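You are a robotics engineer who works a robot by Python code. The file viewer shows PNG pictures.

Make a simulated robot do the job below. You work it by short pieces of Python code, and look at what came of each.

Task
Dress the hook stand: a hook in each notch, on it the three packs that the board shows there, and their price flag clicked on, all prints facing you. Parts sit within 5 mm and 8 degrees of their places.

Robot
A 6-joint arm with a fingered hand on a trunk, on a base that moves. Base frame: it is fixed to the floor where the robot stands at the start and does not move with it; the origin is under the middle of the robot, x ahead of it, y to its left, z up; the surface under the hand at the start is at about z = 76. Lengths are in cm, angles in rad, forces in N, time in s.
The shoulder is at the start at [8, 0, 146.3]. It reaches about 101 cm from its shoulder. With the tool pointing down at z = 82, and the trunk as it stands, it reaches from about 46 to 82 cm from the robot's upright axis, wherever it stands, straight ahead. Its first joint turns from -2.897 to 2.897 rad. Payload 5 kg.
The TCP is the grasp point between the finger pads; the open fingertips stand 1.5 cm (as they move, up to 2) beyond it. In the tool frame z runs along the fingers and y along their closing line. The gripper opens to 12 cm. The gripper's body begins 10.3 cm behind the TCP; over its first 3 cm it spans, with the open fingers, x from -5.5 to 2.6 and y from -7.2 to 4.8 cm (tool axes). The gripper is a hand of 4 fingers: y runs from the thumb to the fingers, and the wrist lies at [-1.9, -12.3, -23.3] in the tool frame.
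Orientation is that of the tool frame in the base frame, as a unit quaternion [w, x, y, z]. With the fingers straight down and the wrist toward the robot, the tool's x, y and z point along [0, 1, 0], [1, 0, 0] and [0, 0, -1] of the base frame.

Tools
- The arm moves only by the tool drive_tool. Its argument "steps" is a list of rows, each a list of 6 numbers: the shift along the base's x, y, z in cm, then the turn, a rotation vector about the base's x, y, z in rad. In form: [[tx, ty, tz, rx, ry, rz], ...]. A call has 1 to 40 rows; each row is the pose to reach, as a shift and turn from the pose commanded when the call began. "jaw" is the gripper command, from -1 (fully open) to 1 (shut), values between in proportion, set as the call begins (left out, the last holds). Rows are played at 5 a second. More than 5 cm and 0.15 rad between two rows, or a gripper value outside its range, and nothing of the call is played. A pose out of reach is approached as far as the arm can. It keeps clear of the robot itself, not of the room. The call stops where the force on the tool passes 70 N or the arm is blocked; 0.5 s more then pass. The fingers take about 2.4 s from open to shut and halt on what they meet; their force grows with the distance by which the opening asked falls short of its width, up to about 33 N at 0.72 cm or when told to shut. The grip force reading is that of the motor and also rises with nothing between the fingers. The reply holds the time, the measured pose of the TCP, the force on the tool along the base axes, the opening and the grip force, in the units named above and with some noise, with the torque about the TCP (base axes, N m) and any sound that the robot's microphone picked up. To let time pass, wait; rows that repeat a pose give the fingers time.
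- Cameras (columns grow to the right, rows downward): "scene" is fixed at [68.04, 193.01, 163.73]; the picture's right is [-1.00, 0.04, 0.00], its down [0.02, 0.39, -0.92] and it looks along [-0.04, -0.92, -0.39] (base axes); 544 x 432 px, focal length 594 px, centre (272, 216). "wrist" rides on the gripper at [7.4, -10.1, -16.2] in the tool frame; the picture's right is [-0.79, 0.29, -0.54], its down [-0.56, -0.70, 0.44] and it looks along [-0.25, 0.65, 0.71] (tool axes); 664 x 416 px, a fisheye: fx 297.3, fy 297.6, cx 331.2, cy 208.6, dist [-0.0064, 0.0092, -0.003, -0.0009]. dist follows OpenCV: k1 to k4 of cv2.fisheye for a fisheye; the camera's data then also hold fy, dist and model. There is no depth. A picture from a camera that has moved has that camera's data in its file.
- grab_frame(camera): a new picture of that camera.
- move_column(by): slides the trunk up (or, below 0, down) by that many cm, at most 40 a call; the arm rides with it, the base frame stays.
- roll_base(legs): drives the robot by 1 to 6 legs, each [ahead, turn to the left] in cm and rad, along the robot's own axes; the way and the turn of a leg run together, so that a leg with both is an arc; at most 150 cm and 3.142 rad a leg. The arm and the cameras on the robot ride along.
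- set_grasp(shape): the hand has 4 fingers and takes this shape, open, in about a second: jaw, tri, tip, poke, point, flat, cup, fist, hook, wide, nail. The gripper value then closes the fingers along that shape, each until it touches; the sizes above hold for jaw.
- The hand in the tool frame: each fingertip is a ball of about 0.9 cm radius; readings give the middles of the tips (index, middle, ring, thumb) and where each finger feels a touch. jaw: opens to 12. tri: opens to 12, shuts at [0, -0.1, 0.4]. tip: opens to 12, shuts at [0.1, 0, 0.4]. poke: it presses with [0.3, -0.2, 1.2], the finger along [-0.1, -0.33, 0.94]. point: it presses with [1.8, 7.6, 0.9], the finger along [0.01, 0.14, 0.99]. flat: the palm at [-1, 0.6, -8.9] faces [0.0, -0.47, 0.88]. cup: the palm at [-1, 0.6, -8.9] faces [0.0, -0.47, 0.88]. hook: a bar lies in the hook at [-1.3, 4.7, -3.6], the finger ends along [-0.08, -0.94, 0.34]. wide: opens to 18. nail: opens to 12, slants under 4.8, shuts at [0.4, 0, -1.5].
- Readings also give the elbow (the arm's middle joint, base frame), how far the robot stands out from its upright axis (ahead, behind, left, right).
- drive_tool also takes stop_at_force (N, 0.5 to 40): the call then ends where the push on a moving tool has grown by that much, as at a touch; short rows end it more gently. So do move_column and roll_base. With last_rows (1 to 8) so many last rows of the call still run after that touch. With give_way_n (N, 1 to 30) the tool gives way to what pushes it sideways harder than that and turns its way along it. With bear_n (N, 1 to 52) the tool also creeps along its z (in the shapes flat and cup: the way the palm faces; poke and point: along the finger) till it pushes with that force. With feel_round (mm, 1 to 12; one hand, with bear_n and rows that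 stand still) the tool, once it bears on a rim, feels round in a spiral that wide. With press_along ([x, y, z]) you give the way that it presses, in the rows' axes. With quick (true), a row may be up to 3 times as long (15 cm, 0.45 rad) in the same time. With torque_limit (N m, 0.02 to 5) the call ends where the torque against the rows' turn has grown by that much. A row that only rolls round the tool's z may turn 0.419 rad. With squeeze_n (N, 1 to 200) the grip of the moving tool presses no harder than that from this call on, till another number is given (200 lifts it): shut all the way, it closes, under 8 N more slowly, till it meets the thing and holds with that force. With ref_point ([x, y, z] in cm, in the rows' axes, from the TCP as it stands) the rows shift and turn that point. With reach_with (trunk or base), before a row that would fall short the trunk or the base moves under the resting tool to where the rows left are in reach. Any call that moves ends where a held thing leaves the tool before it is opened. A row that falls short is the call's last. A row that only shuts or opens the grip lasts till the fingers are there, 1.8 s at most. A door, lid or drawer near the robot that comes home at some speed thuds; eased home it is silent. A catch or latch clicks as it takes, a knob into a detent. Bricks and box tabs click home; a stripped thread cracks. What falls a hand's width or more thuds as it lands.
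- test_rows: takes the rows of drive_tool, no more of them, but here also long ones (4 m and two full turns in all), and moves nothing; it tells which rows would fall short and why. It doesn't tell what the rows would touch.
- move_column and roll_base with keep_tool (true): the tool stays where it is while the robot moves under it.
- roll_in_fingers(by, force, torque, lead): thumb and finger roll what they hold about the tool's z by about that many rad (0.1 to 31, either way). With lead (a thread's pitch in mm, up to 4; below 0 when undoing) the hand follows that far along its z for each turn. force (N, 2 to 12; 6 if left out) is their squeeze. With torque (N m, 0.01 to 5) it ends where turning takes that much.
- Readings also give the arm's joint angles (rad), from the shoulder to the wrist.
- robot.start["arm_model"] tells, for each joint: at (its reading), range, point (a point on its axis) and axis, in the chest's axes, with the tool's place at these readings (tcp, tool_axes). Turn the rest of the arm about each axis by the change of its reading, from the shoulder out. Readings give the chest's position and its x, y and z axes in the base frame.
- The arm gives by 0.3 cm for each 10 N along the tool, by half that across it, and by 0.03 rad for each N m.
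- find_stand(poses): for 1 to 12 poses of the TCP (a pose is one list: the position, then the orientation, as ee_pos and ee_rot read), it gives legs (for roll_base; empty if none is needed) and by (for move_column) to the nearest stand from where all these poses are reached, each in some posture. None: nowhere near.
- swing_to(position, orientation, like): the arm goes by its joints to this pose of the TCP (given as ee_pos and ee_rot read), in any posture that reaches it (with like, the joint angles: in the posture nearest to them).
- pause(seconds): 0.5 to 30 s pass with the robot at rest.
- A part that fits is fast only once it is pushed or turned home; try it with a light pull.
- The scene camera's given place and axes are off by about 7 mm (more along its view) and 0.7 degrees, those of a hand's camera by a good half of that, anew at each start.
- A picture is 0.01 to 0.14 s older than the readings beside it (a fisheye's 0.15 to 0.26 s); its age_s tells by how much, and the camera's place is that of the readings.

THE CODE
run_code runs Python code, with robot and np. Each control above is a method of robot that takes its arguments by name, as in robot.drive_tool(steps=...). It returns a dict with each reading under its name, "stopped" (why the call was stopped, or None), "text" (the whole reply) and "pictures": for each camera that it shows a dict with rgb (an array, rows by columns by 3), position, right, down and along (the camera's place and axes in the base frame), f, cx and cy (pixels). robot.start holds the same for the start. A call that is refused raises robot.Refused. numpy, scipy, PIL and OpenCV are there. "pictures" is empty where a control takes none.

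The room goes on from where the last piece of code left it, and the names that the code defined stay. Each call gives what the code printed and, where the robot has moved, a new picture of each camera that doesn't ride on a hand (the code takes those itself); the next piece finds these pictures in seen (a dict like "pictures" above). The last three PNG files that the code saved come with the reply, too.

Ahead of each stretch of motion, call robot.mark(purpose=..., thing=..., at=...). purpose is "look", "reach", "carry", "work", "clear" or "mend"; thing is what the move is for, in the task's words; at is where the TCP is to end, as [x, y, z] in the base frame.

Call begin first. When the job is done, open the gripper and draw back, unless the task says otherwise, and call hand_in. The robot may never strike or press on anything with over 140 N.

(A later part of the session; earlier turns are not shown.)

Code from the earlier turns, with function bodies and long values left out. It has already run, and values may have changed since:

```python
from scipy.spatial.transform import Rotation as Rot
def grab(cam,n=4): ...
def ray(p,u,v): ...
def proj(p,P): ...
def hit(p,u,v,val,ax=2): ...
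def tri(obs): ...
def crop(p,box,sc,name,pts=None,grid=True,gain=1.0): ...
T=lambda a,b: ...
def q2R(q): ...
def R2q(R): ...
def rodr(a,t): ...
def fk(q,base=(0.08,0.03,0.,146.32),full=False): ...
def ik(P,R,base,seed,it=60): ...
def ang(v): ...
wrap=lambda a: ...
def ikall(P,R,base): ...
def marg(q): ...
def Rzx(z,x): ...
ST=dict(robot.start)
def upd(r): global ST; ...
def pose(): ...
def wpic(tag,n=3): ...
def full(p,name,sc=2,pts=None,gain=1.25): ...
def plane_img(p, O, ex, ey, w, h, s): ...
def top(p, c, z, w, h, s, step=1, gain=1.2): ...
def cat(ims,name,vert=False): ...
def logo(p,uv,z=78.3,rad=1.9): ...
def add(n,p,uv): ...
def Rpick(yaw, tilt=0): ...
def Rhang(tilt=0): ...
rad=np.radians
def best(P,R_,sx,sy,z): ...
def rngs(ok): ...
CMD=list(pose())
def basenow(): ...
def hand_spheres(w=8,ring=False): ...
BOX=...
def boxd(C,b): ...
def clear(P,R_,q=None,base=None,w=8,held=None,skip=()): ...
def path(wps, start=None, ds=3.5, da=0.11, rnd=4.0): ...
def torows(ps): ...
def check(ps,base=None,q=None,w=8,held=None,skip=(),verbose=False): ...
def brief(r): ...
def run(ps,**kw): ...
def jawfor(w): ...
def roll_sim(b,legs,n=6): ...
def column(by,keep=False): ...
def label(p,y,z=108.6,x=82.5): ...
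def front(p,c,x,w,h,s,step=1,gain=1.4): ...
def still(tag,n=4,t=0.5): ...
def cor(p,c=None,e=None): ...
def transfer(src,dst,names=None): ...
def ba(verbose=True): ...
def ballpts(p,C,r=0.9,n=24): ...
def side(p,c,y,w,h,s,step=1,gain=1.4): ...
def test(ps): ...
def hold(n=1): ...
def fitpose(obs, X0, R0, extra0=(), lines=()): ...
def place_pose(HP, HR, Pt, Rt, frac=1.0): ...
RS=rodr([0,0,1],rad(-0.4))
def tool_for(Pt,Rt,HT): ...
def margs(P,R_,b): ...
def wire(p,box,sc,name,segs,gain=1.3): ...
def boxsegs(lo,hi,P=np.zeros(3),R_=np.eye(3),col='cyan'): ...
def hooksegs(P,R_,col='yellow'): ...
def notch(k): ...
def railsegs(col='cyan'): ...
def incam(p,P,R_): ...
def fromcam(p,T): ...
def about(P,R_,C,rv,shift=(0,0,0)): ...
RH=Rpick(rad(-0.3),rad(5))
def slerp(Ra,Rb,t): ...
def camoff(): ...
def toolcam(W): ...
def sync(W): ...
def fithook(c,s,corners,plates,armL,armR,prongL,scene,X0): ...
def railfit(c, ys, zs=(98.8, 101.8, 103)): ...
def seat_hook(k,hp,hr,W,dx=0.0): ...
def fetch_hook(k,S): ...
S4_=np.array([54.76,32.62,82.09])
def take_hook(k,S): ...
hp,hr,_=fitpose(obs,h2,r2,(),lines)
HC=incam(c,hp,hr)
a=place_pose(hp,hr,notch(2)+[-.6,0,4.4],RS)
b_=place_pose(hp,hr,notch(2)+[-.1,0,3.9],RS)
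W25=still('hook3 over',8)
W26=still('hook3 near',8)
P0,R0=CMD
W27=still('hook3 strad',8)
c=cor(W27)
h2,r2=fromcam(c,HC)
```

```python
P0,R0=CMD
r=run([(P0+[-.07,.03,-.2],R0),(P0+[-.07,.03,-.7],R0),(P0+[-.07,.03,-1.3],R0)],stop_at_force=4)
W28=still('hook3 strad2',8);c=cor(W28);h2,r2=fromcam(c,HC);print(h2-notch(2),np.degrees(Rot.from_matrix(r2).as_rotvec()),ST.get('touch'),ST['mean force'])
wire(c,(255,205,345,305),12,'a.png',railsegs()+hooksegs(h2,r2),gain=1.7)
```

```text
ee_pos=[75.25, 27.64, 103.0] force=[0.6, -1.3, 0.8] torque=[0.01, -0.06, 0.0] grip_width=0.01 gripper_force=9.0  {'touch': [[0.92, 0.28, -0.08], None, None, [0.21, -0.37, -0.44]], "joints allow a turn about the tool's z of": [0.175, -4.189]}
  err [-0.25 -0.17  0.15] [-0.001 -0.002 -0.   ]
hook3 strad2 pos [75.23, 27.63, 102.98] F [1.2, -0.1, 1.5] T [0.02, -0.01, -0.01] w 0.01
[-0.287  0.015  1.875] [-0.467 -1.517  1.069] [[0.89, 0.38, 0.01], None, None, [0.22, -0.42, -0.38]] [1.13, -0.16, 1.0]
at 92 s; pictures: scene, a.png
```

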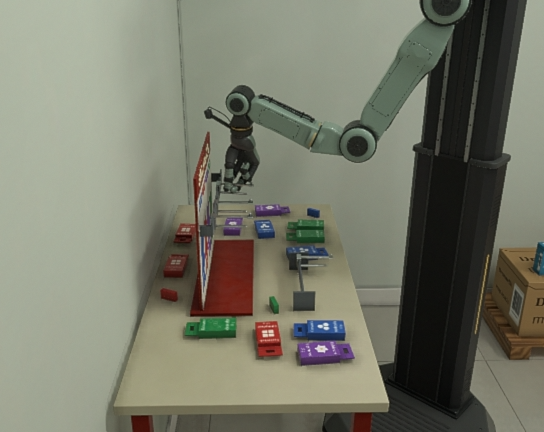

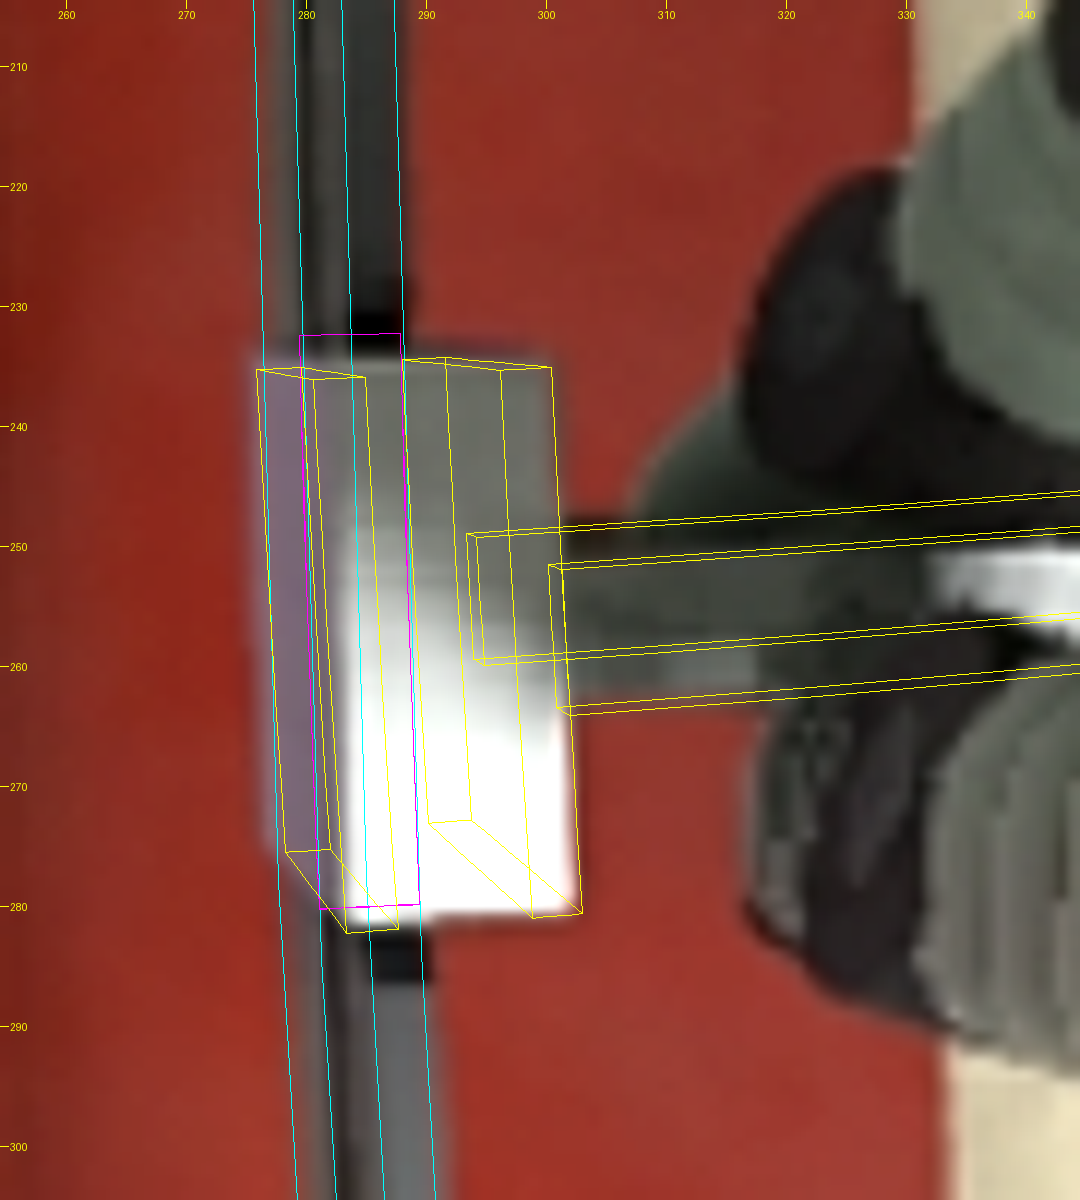

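```python
P0,R0=CMD
r=run([(P0+[.13,.08,-.2],R0),(P0+[.14,.12,-.8],R0),(P0+[.14,.12,-1.5],R0)],stop_at_force=5);print(r.get('touch'))
robot.mark(purpose='clear',thing='hook 3',at=(CMD[0]+[0,0,.3]).tolist())
r=run([(CMD[0]+[0,0,.1],CMD[1]),(CMD[0]+[0,0,.2],CMD[1]),(CMD[0]+[0,0,.3],CMD[1])],jaw=jawfor(3.2))
W29=still('hook3 rel',6);S14=grab('scene',6)
wire(cor(W29),(240,190,380,320),9,'a.png',railsegs()+hooksegs(notch(2)+[0,0,.3],RS),gain=1.6)
wire(cor(S14),(200,170,270,235),16,'b.png',sum([hooksegs(notch(k)+[0,0,.3],RS) for k in range(3)],[]),gain=1.3)
```

```text
ee_pos=[75.42, 27.88, 102.88] force=[0.2, 0.0, -1.2] torque=[-0.01, -0.02, 0.01] grip_width=0.01 gripper_force=9.3 STOP:stopped in row 2: the force on the tool changed by as much as was asked; the commanded pose now lies on the row's line, as far along as the tool got {'touch': [[0.84, 0.21, -0.29], None, None, [0.15, -0.39, -0.43]], "joints allow a turn about the tool's z of": [0.175, -4.189], 'stopped in row 2': "the force on the tool changed by as much as was asked; the commanded pose now lies on the row's line, as far along as the tool got"}
  off target [-0.22 -0.05  1.53] [0. 0. 0.]
[[0.84, 0.21, -0.29], None, None, [0.15, -0.39, -0.43]]
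ee_pos=[75.53, 27.86, 103.09] force=[-0.1, -0.3, -1.5] torque=[-0.02, -0.02, -0.01] grip_width=3.32 gripper_force=0.0  {'touch': [None, [-1.15, 2.01, -0.03], None, None], "joints allow a turn about the tool's z of": [0.175, -4.189]}
  err [ 0.11 -0.02 -0.09] [0. 0. 0.]
hook3 rel pos [75.54, 27.87, 103.08] F [0.6, -0.5, -0.9] T [-0.02, -0.01, 0.02] w 3.32
at 96 s; pictures: scene, a.png, b.png
```

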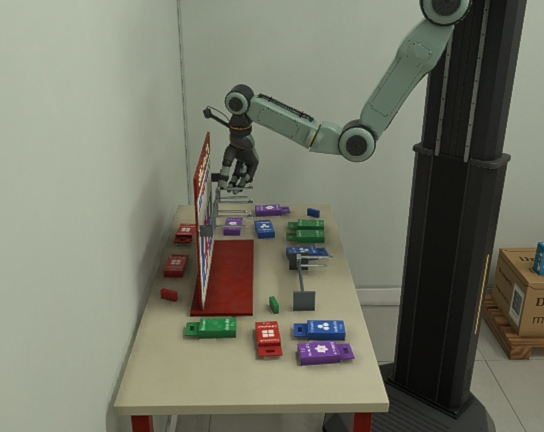

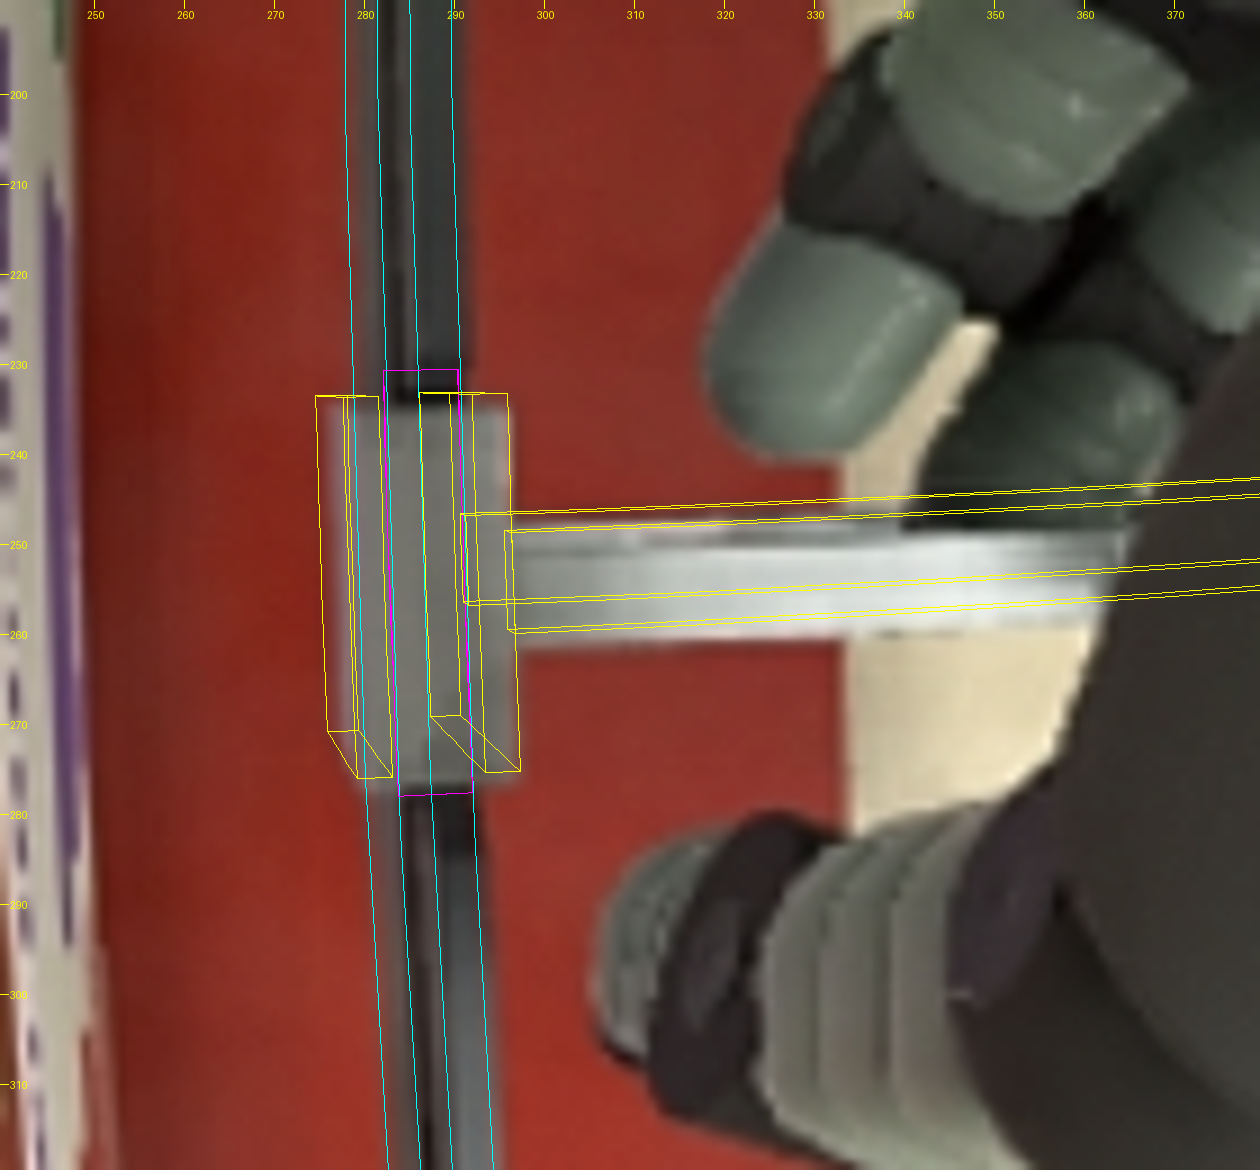

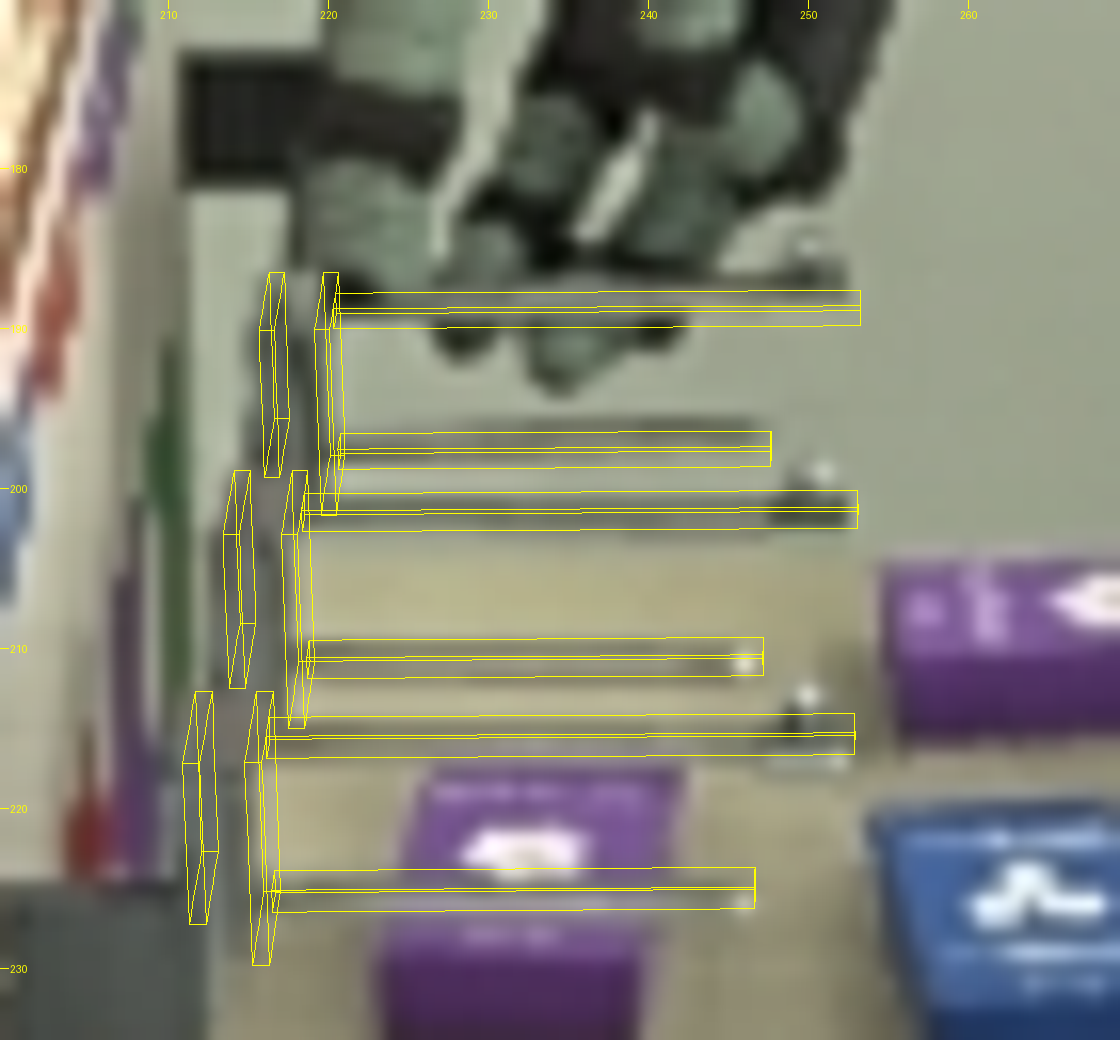

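```python
sync(W29);P0,R0=CMD
robot.mark(purpose='clear',thing='hook 3',at=(P0+[-.3,-1.3,3]).tolist())
r=run([(P0+[0,-.8,-.1],R0),(P0+[0,-1.3,.4],R0)],jaw=jawfor(3.6))
BOX['hook3']=([68.2,26.2,98.7],[78.7,28.2,102.9])
G=np.array([51.4,S4_[1]-.12,82.33]);P0,R0=CMD
ps=path([(P0+[-.5,0,2.8],slerp(R0,Rpick(0,rad(12)),.25)),(np.array([66,28,105.5]),Rpick(0,rad(14))),(np.array([56,G[1],97]),Rpick(0,rad(9))),(G+[0,0,4.5],RH)],rnd=1.5)
check(ps,w=3,skip=('rail',));test(ps)
robot.mark(purpose='reach',thing='hook 4',at=G.tolist())
r=run(ps,jaw=jawfor(2.4))
W30=still('hook4 above',6);sync(W30)
wire(cor(W30),(240,190,420,340),7,'a.png',hooksegs(S4_,RS),gain=1.5)
```

```text
sync [ 0.03 -0.04 -0.12] [ 0.002 -0.001 -0.002]
ee_pos=[75.52, 26.74, 103.46] force=[0.0, -0.3, 0.1] torque=[0.01, -0.05, -0.01] grip_width=3.64 gripper_force=0.0  {"joints allow a turn about the tool's z of": [0.0, -4.189]}
  err [0.07 0.2  0.  ] [-0.002  0.001  0.002]
15 rows; margin (0.04, 'j', 5, 'row', 1) clear (-0.3, 'hook3', 'tip', 0) maxstep 0.09 q [ 0.65 -0.27  0.    1.79 -0.65 -1.55  1.78]
test: every row is in reach
fingertips at the last pose, as now bent (base frame): [[52.5, 29.8, 86.6], [50.3, 29.9, 86.5], [47.6, 33.4, 93.3], [51.5, 35.3, 86.6]]
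ee_pos=[51.34, 32.65, 86.99] force=[0.2, -0.2, 0.5] torque=[-0.01, -0.03, 0.0] grip_width=2.55 gripper_force=0.0  {"joints allow a turn about the tool's z of": [0.873, 0.0]}
  err [-0.06  0.15  0.16] [-0.002 -0.001  0.001]
hook4 above pos [51.37, 32.66, 86.96] F [-0.8, 0.3, 0.3] T [0.0, -0.01, 0.0] w 2.55
sync [0.05 0.19 0.2 ] [-0.003 -0.     0.001]
at 101 s; pictures: scene, a.png
```

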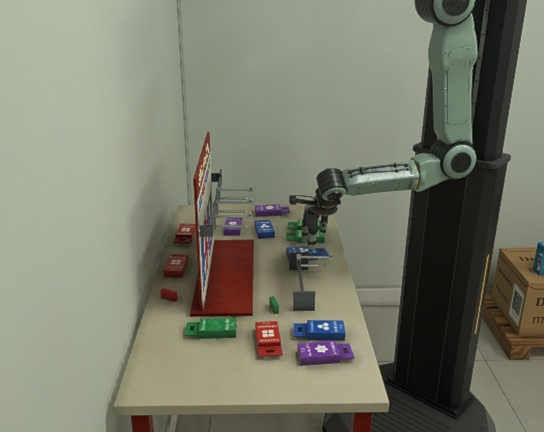

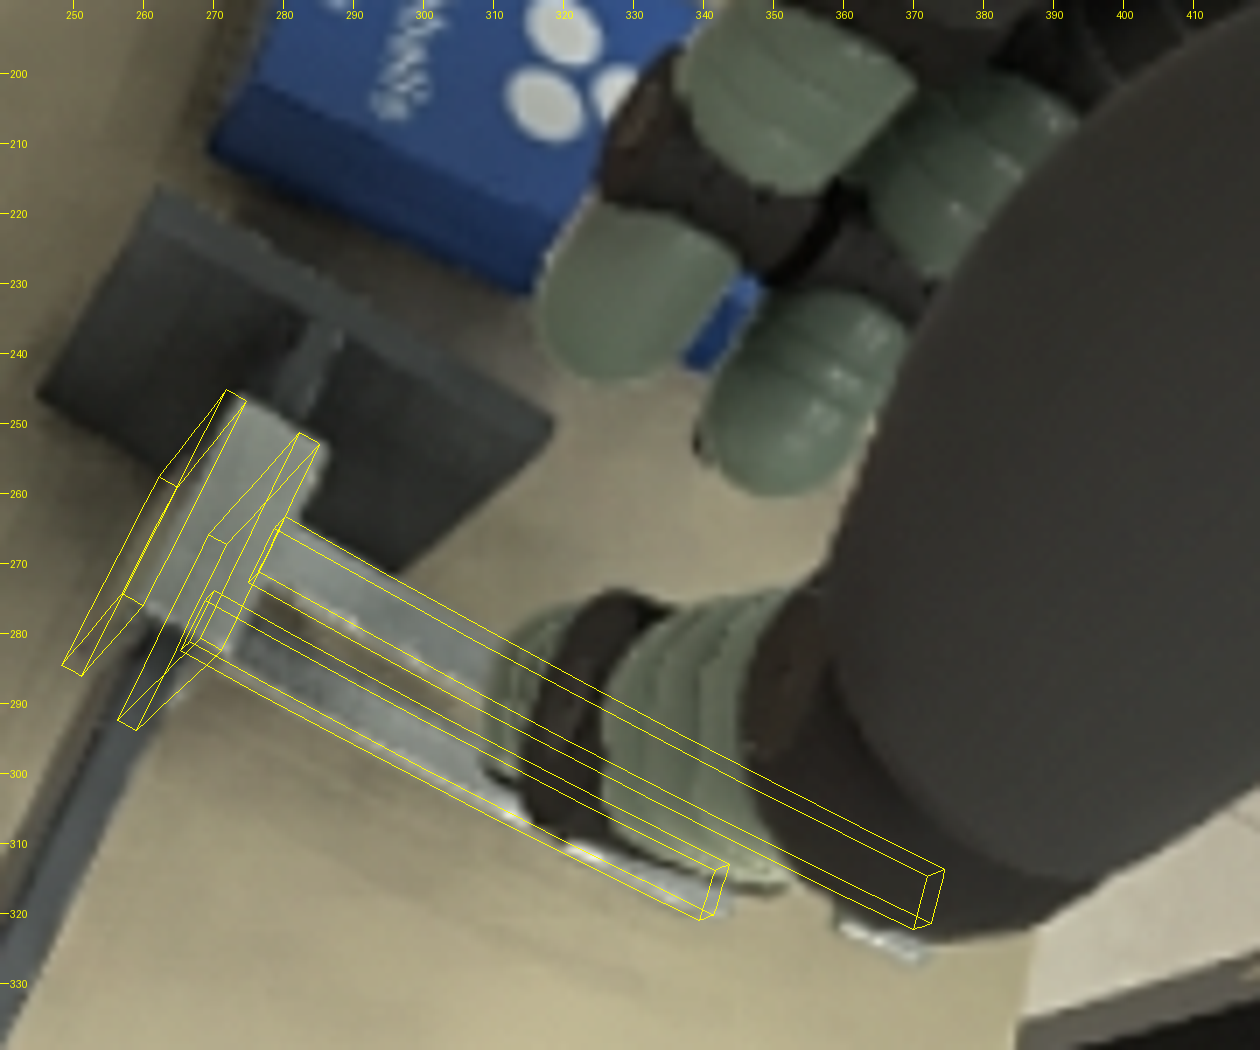

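```python
c=cor(W30);e1,e2=hit(c,261,220,81.6),hit(c,317.5,252,81.6);print(e1,e2)
RH=Rpick(rad(-0.3),rad(2.5))
def take_hook(k,S):
    G=np.array([51.3,S[1]-.12,82.42]);N=notch(k)
    r=run(path([(G,RH)],ds=1.5),stop_at_force=5,jaw=jawfor(1.9))
    if r['stopped']: return None,None
    r=run(hold(1),jaw=1,squeeze_n=10);print(r['fingertips'])
    robot.mark(purpose='carry',thing='hook %d'%(k+1),at=[73.8,N[1],106.3])
    r=run(path([(CMD[0]+[0,0,3.8],CMD[1])],ds=1.3),stop_at_force=8);print(r['fingertips'])
    if r['stopped']: return None,None
    ps=path([(np.array([54,G[1]-2,94]),Rpick(0,rad(4))),(np.array([63,N[1]+1.5,104]),Rpick(0,rad(5))),(np.array([73.6,N[1]-.2,106.3]),Rpick(rad(-2.8),rad(4)))])
    check(ps,w=1);run(ps)
    W=still('hook%d pre'%(k+1),8);S=grab('scene',8);print(ST['fingertips'],ST.get('touch'))
    wire(cor(W),(220,190,360,320),9,'a.png',railsegs(),gain=1.5)
    u=proj(cor(S),CMD[0]).astype(int)
    crop(cor(S),(u[0]-35,u[1]-15,u[0]+37,u[1]+32),17,'b.png',gain=1.2)
    return W,S
if max(e1[1],e2[1])<29.7: W31,S15=take_hook(3,S4_)
```

```text
[57.235 29.195 81.6  ] [51.372 29.09  81.6  ]
ee_pos=[51.33, 32.34, 82.36] force=[0.5, 1.7, 0.3] torque=[0.01, -0.02, 0.05] grip_width=1.9 gripper_force=0.2  {'touch': [[1.08, 2.79, 0.39], None, None, None], "joints allow a turn about the tool's z of": [1.571, -0.175]}
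  err [ 0.03 -0.16 -0.06] [ 0.    -0.     0.001]
ee_pos=[51.3, 32.4, 82.3] force=[-0.2, -0.7, 0.1] torque=[-0.01, 0.0, 0.01] grip_width=0.4 gripper_force=9.3  {'mean force': [0.08, 0.5, 0.13], 'touch': [[1.28, 0.03, 0.37], [-1.14, 0.1, 0.39], None, [0.01, -0.64, 0.29]], "joints allow a turn about the tool's z of": [1.571, -0.175]}
  err [ 0.   -0.1  -0.12] [ 0.    -0.     0.001]
[[1.19, 0.82, 0.52], [-1.17, 0.79, 0.4], [-3.34, -0.78, -7.18], [0.03, -1.55, 0.31]]
ee_pos=[51.31, 32.37, 86.12] force=[-0.6, -0.4, 0.0] torque=[0.01, 0.01, -0.05] grip_width=0.39 gripper_force=10.3  {'touch': [[1.14, 0.06, 0.45], [-1.2, 0.09, 0.33], None, [-0.01, -0.66, 0.3]], "joints allow a turn about the tool's z of": [0.873, -0.175]}
  err [ 0.01 -0.13 -0.1 ] [ 0.    -0.     0.001]
[[1.19, 0.82, 0.52], [-1.17, 0.79, 0.4], [-3.32, -0.54, -7.77], [0.03, -1.55, 0.31]]
12 rows; margin (0.26, 'j', 5, 'row', 11) clear (3.8, 'rail', 'tip', 11) maxstep 0.11 q [ 1.02  0.36  0.    1.63 -0.63 -1.75  1.22]
ee_pos=[73.71, 16.64, 106.3] force=[-0.2, 0.2, 0.0] torque=[0.03, 0.01, -0.03] grip_width=0.48 gripper_force=9.7  {'touch': [[1.04, 0.09, 0.36], [-1.06, 0.19, 0.2], None, [-0.03, -0.71, 0.26]], "joints allow a turn about the tool's z of": [0.524, -3.142]}
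  err [ 0.11 -0.36  0.  ] [0.002 0.002 0.001]
hook4 pre pos [73.72, 16.66, 106.32] F [-0.1, 0.5, -0.1] T [0.01, 0.02, -0.01] w 0.48
[[1.12, 0.76, 0.35], [-1.17, 0.79, 0.4], [-3.32, -0.54, -7.77], [0.03, -1.55, 0.31]] [[1.06, 0.06, 0.39], [-1.1, 0.17, 0.17], None, [-0.01, -0.71, 0.26]]
at 110 s; pictures: scene, a.png, b.png
```

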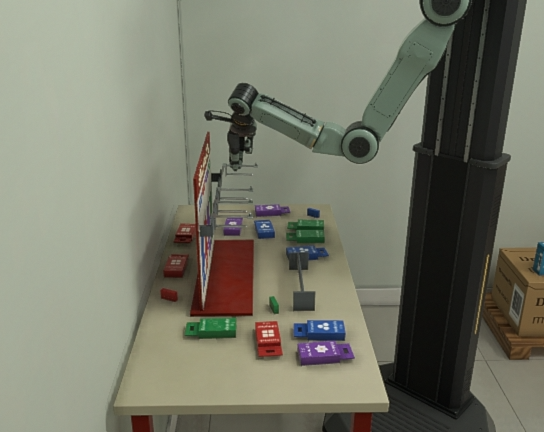

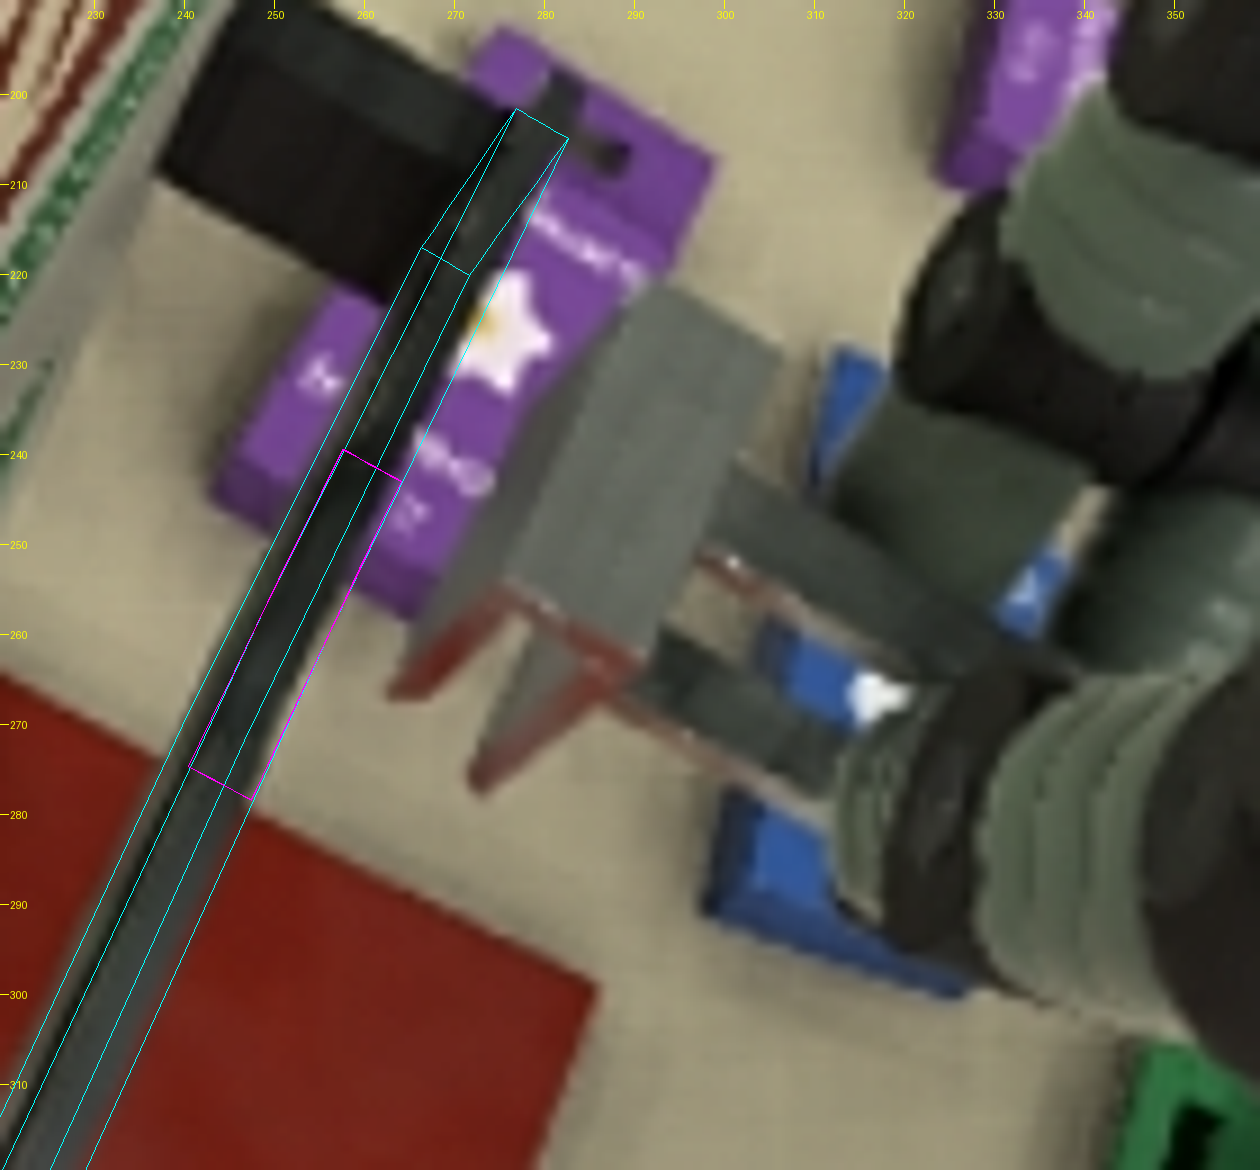

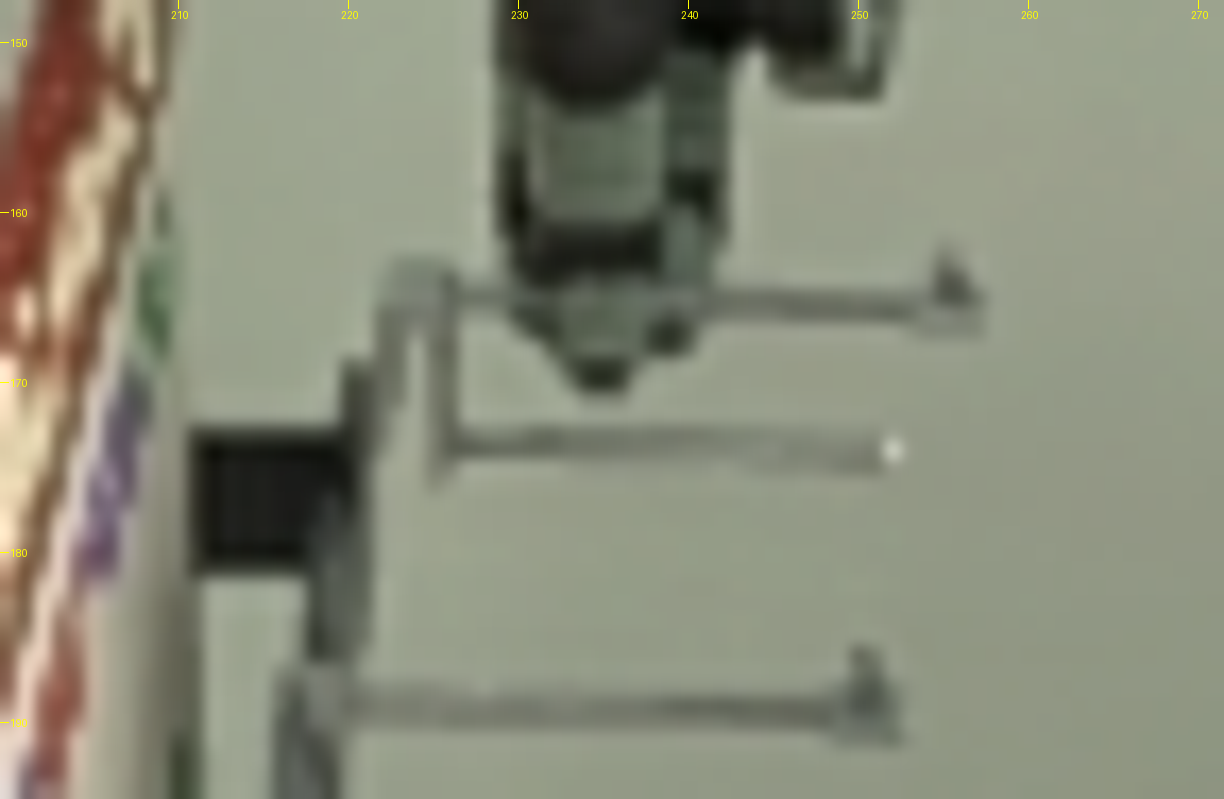

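```python
c=cor(W31)
hp,hr=fithook(c,cor(S15),[(291.5,220),(306.8,228.8),(291,263),(275.3,253.7)],[(262.3,267),(272.8,278.5)],[(298,250),(311,258)],[(304,242)],[(290,266.5),(310,277.5)],
  [(255.3,162),(257.5,166.7),(221.5,166.3),(225.3,176.3),(252.5,174.3)],[77,17,106])
sync(W31);HC=incam(c,hp,hr);N=notch(3)
ps=[place_pose(hp,hr,N+d,RS) for d in ([-.9,0,4.3],[-.3,0,4.05],[-.22,0,3.4])]
robot.mark(purpose='carry',thing='hook 4',at=(ps[-1][0]+[.2,0,-3]).tolist())
r=run(ps,stop_at_force=3)
W32=still('hook4 near',8);c=cor(W32);h2,r2=fromcam(c,HC);print(h2-N,np.degrees(Rot.from_matrix(r2).as_rotvec()),ST.get('touch'))
wire(c,(245,200,335,305),12,'a.png',railsegs()+hooksegs(h2,r2),gain=1.7)
crop(c,(245,200,335,305),12,'b.png',gain=2)
```

```text
pos [ 77.02  16.62 105.96] rot deg [-1.3 -0.6 -1.7] extra [] sd [0.02 0.06 0.1  0.01 0.01 0.01] 
res [-0.4 -1.4  0.1 -0.3  1.6  0.7 -1.1 -0.2 -1.1 -0.4  1.8 -1.   0.7  0.7  0.7 -0.1  0.8 -0.1  1.6  1.4  0.2 -0.3 -0.5  0.5 -0.3 -1.1 -1.2]
sync [ 0.08 -0.28 -0.07] [ 0.001 -0.001  0.001]
ee_pos=[74.99, 17.22, 105.46] force=[-0.3, -0.6, -1.0] torque=[0.0, 0.01, -0.01] grip_width=0.35 gripper_force=9.8  {'touch': [[1.26, 0.13, 0.5], [-1.08, 0.14, 0.22], None, [0.04, -0.67, 0.3]], "joints allow a turn about the tool's z of": [0.524, -4.189]}
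  err [ 0.04  0.01 -0.05] [ 0.001 -0.001 -0.   ]
hook4 near pos [74.99, 17.22, 105.49] F [-0.5, 0.8, -0.2] T [-0.03, 0.0, 0.04] w 0.35
[-0.121 -0.002  3.335] [-0.009 -0.105 -0.397] [[1.17, 0.03, 0.48], [-1.13, 0.12, 0.34], None, [-0.12, -0.68, 0.28]]
at 112 s; pictures: scene, a.png, b.png
```

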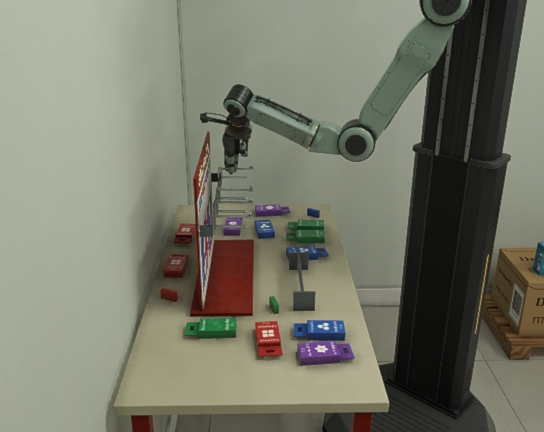

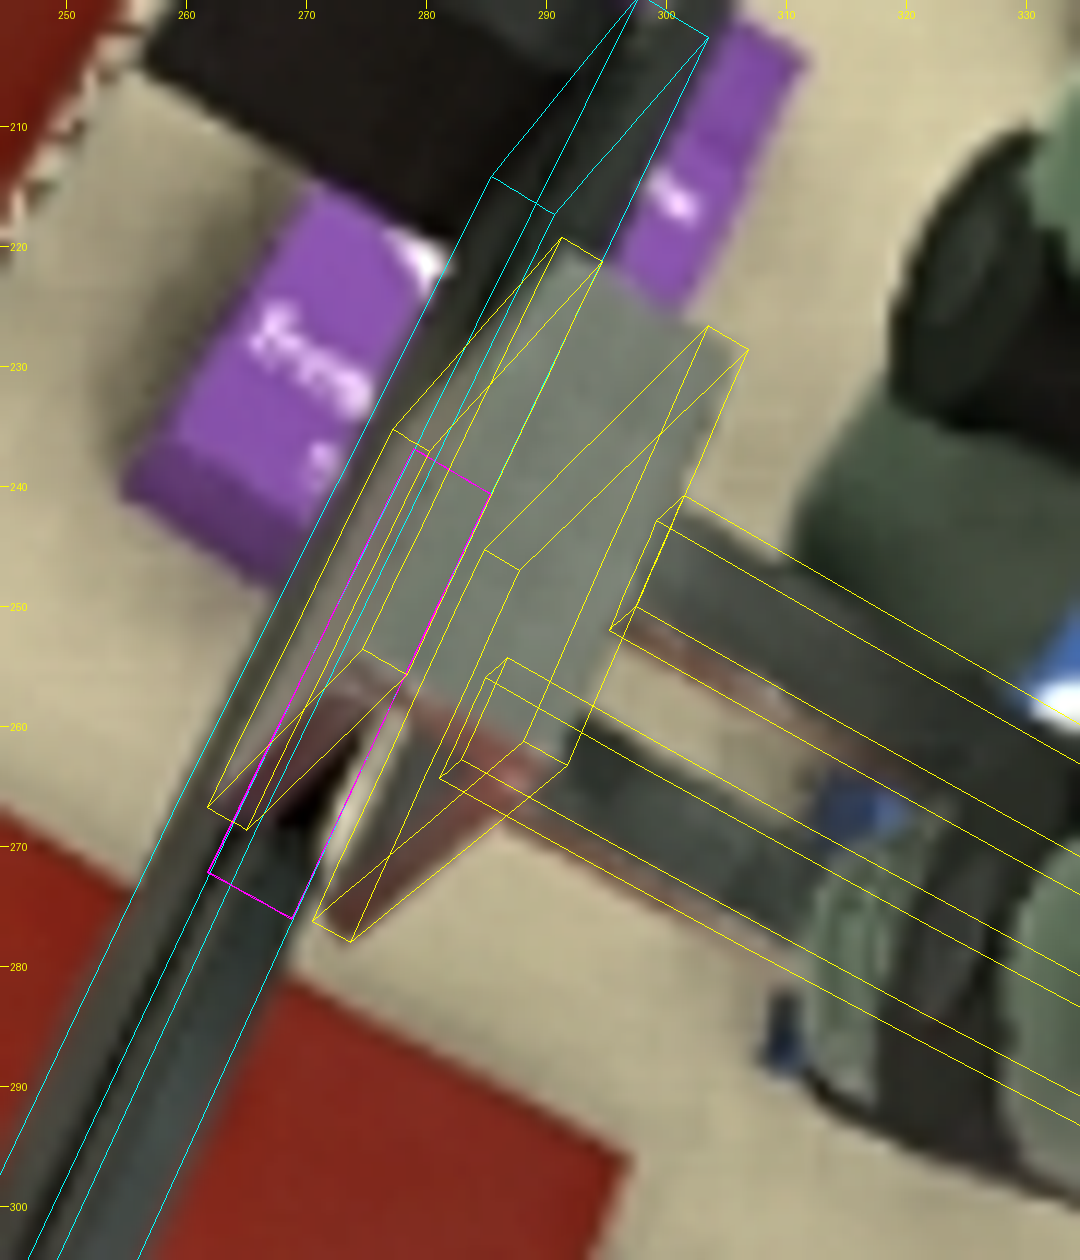

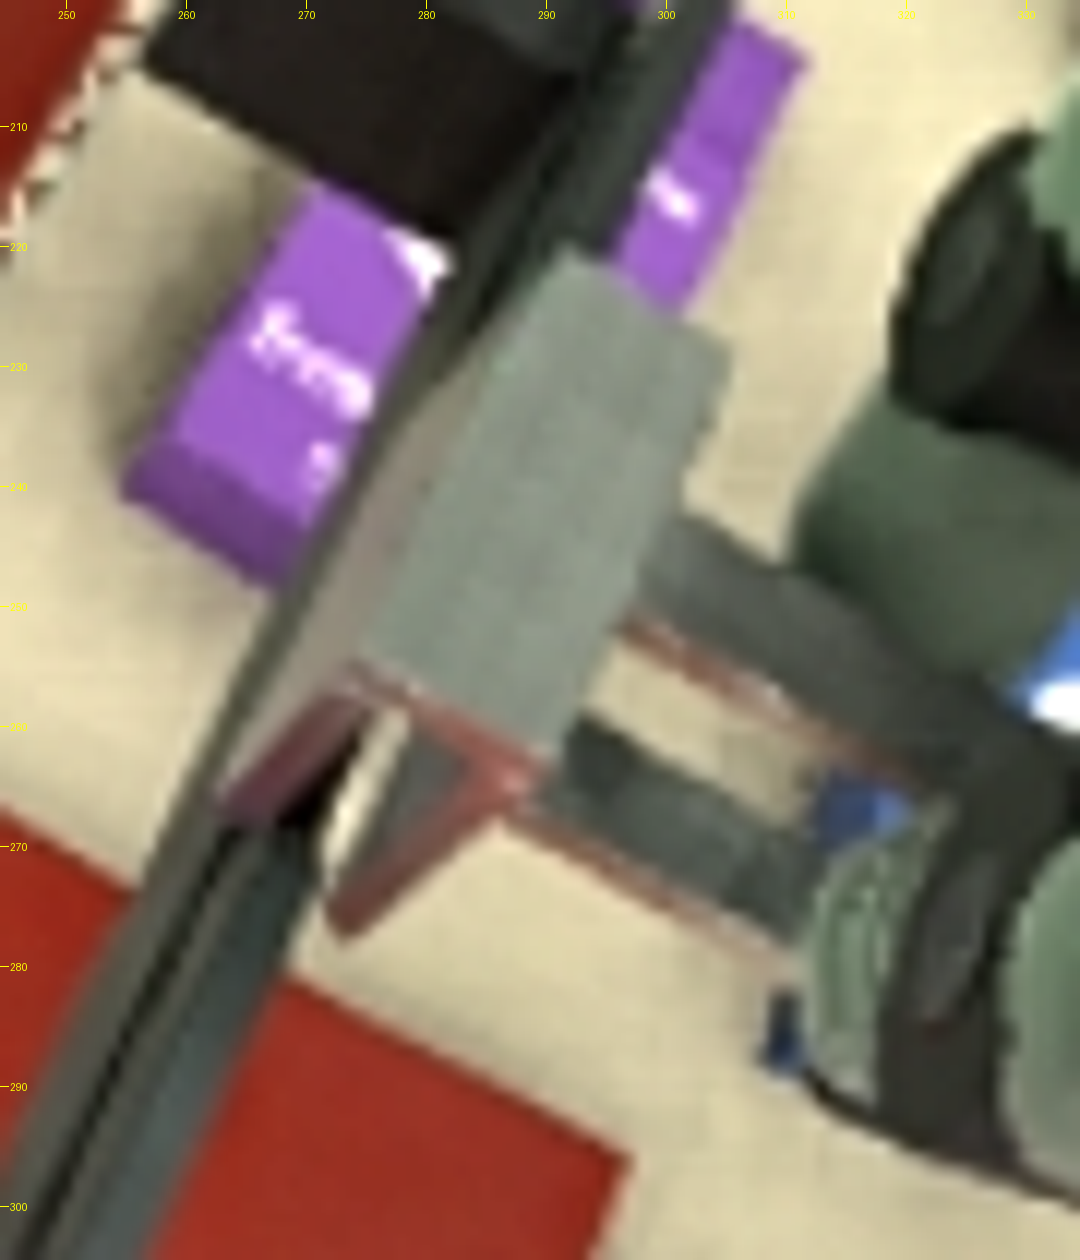

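```python
P0,R0=CMD
r=run([(P0+[.14,.03,-.1],R0)]+[(P0+[.14,.05,-z],R0) for z in (.7,1.5,2.3,3.0)],stop_at_force=4.5);print(r.get('touch'))
W33=still('hook4 down',6);c=cor(W33);h2,r2=fromcam(c,HC);print(h2-N,ST.get('touch'))
wire(c,(245,200,335,305),12,'a.png',railsegs()+hooksegs(h2,r2),gain=1.7)
```

```text
ee_pos=[74.84, 17.43, 102.34] force=[0.0, 0.0, -0.9] torque=[0.0, 0.01, -0.01] grip_width=0.2 gripper_force=9.9  {'touch': [[0.88, 0.16, -0.39], None, None, [0.1, -0.34, -0.1]], "joints allow a turn about the tool's z of": [0.873, -3.665]}
  err [-0.25  0.17 -0.17] [-0.001 -0.001  0.002]
[[0.88, 0.16, -0.39], None, None, [0.1, -0.34, -0.1]]
hook4 down pos [74.85, 17.42, 102.37] F [0.3, -0.3, -1.7] T [-0.01, -0.01, -0.02] w 0.12
[-0.232  0.136  0.291] [[0.92, 0.26, -0.44], None, None, [0.07, -0.28, -0.26]]
at 114 s; pictures: scene, a.png
```

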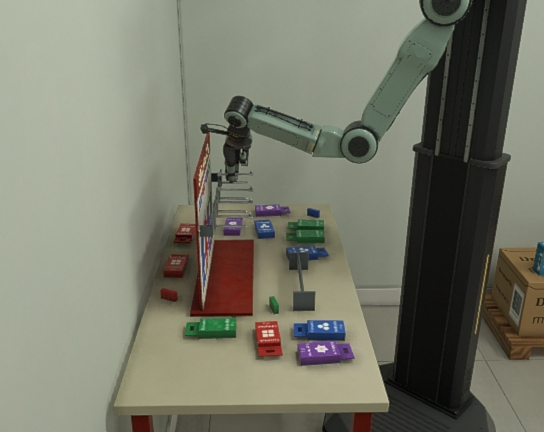

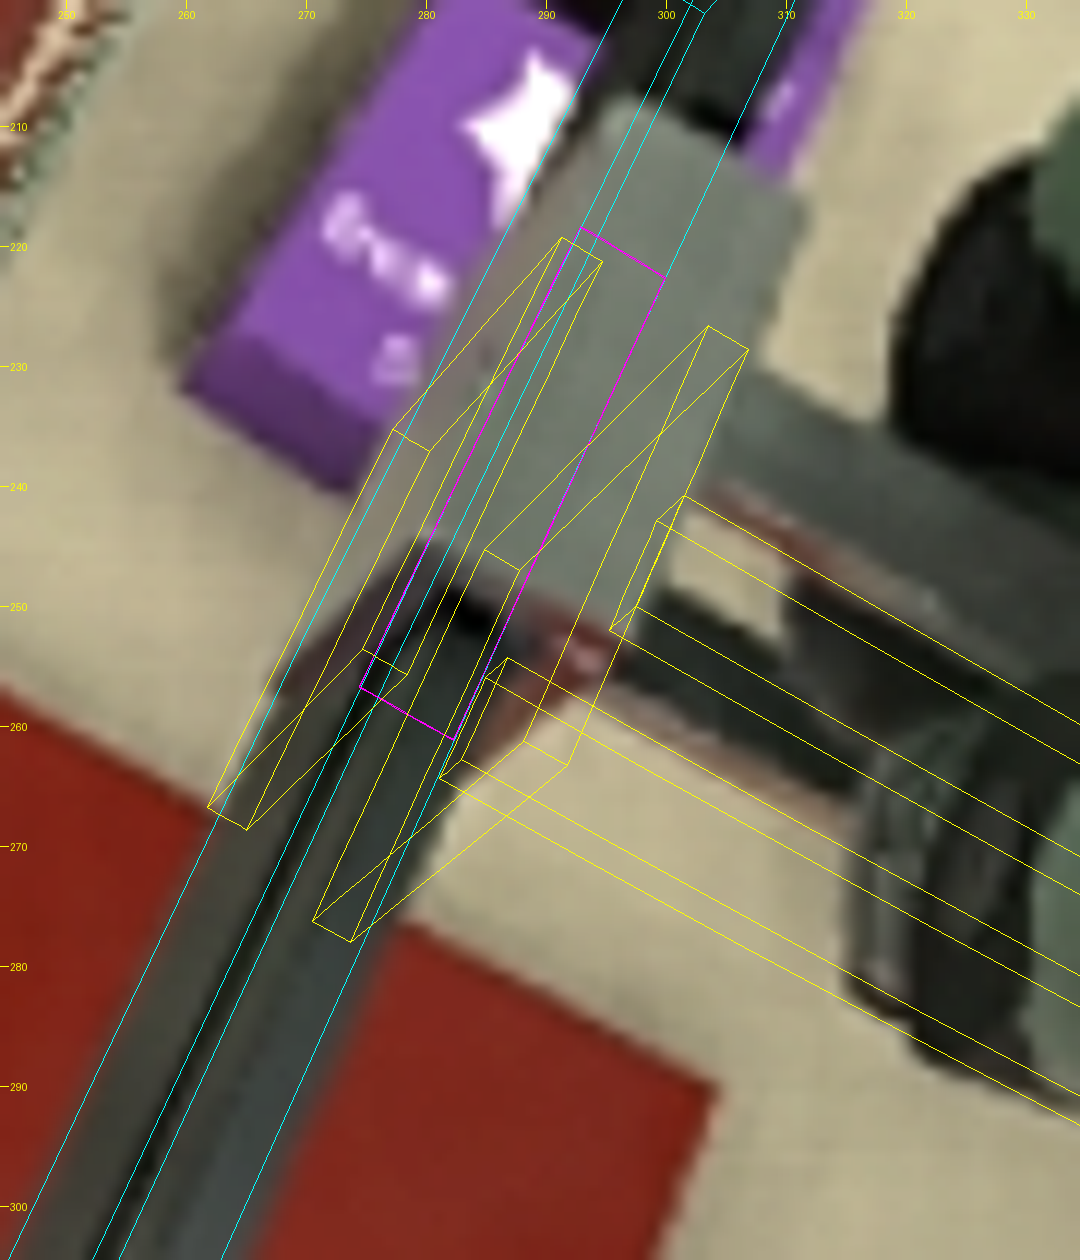

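```python
robot.mark(purpose='clear',thing='hook 4',at=(CMD[0]+[0,0,.2]).tolist())
r=run([(CMD[0]+[0,0,-.2],CMD[1]),(CMD[0]+[0,0,-.2],CMD[1])],jaw=jawfor(3.2))
W34=still('hook4 rel',6);S16=grab('scene',10);print(ST.get('touch'))
wire(cor(W34),(240,180,380,320),8,'a.png',railsegs()+hooksegs(notch(3)+[0,0,.3],RS),gain=1.6)
wire(cor(S16),(200,160,270,235),15,'b.png',sum([hooksegs(notch(k)+[0,0,.3],RS) for k in range(4)],[]),gain=1.3)
```

```text
ee_pos=[74.94, 17.41, 102.23] force=[0.1, -0.2, -0.4] torque=[0.01, 0.02, -0.02] grip_width=0.66 gripper_force=0.1  {'touch': [None, [-1.15, 0.36, -0.53], None, None], "joints allow a turn about the tool's z of": [0.873, -3.665]}
  err [-0.15  0.15 -0.08] [-0.001 -0.001  0.002]
hook4 rel pos [74.93, 17.42, 102.25] F [0.0, -0.1, -0.3] T [0.0, 0.03, -0.02] w 3.0
None
at 116 s; pictures: scene, a.png, b.png
```

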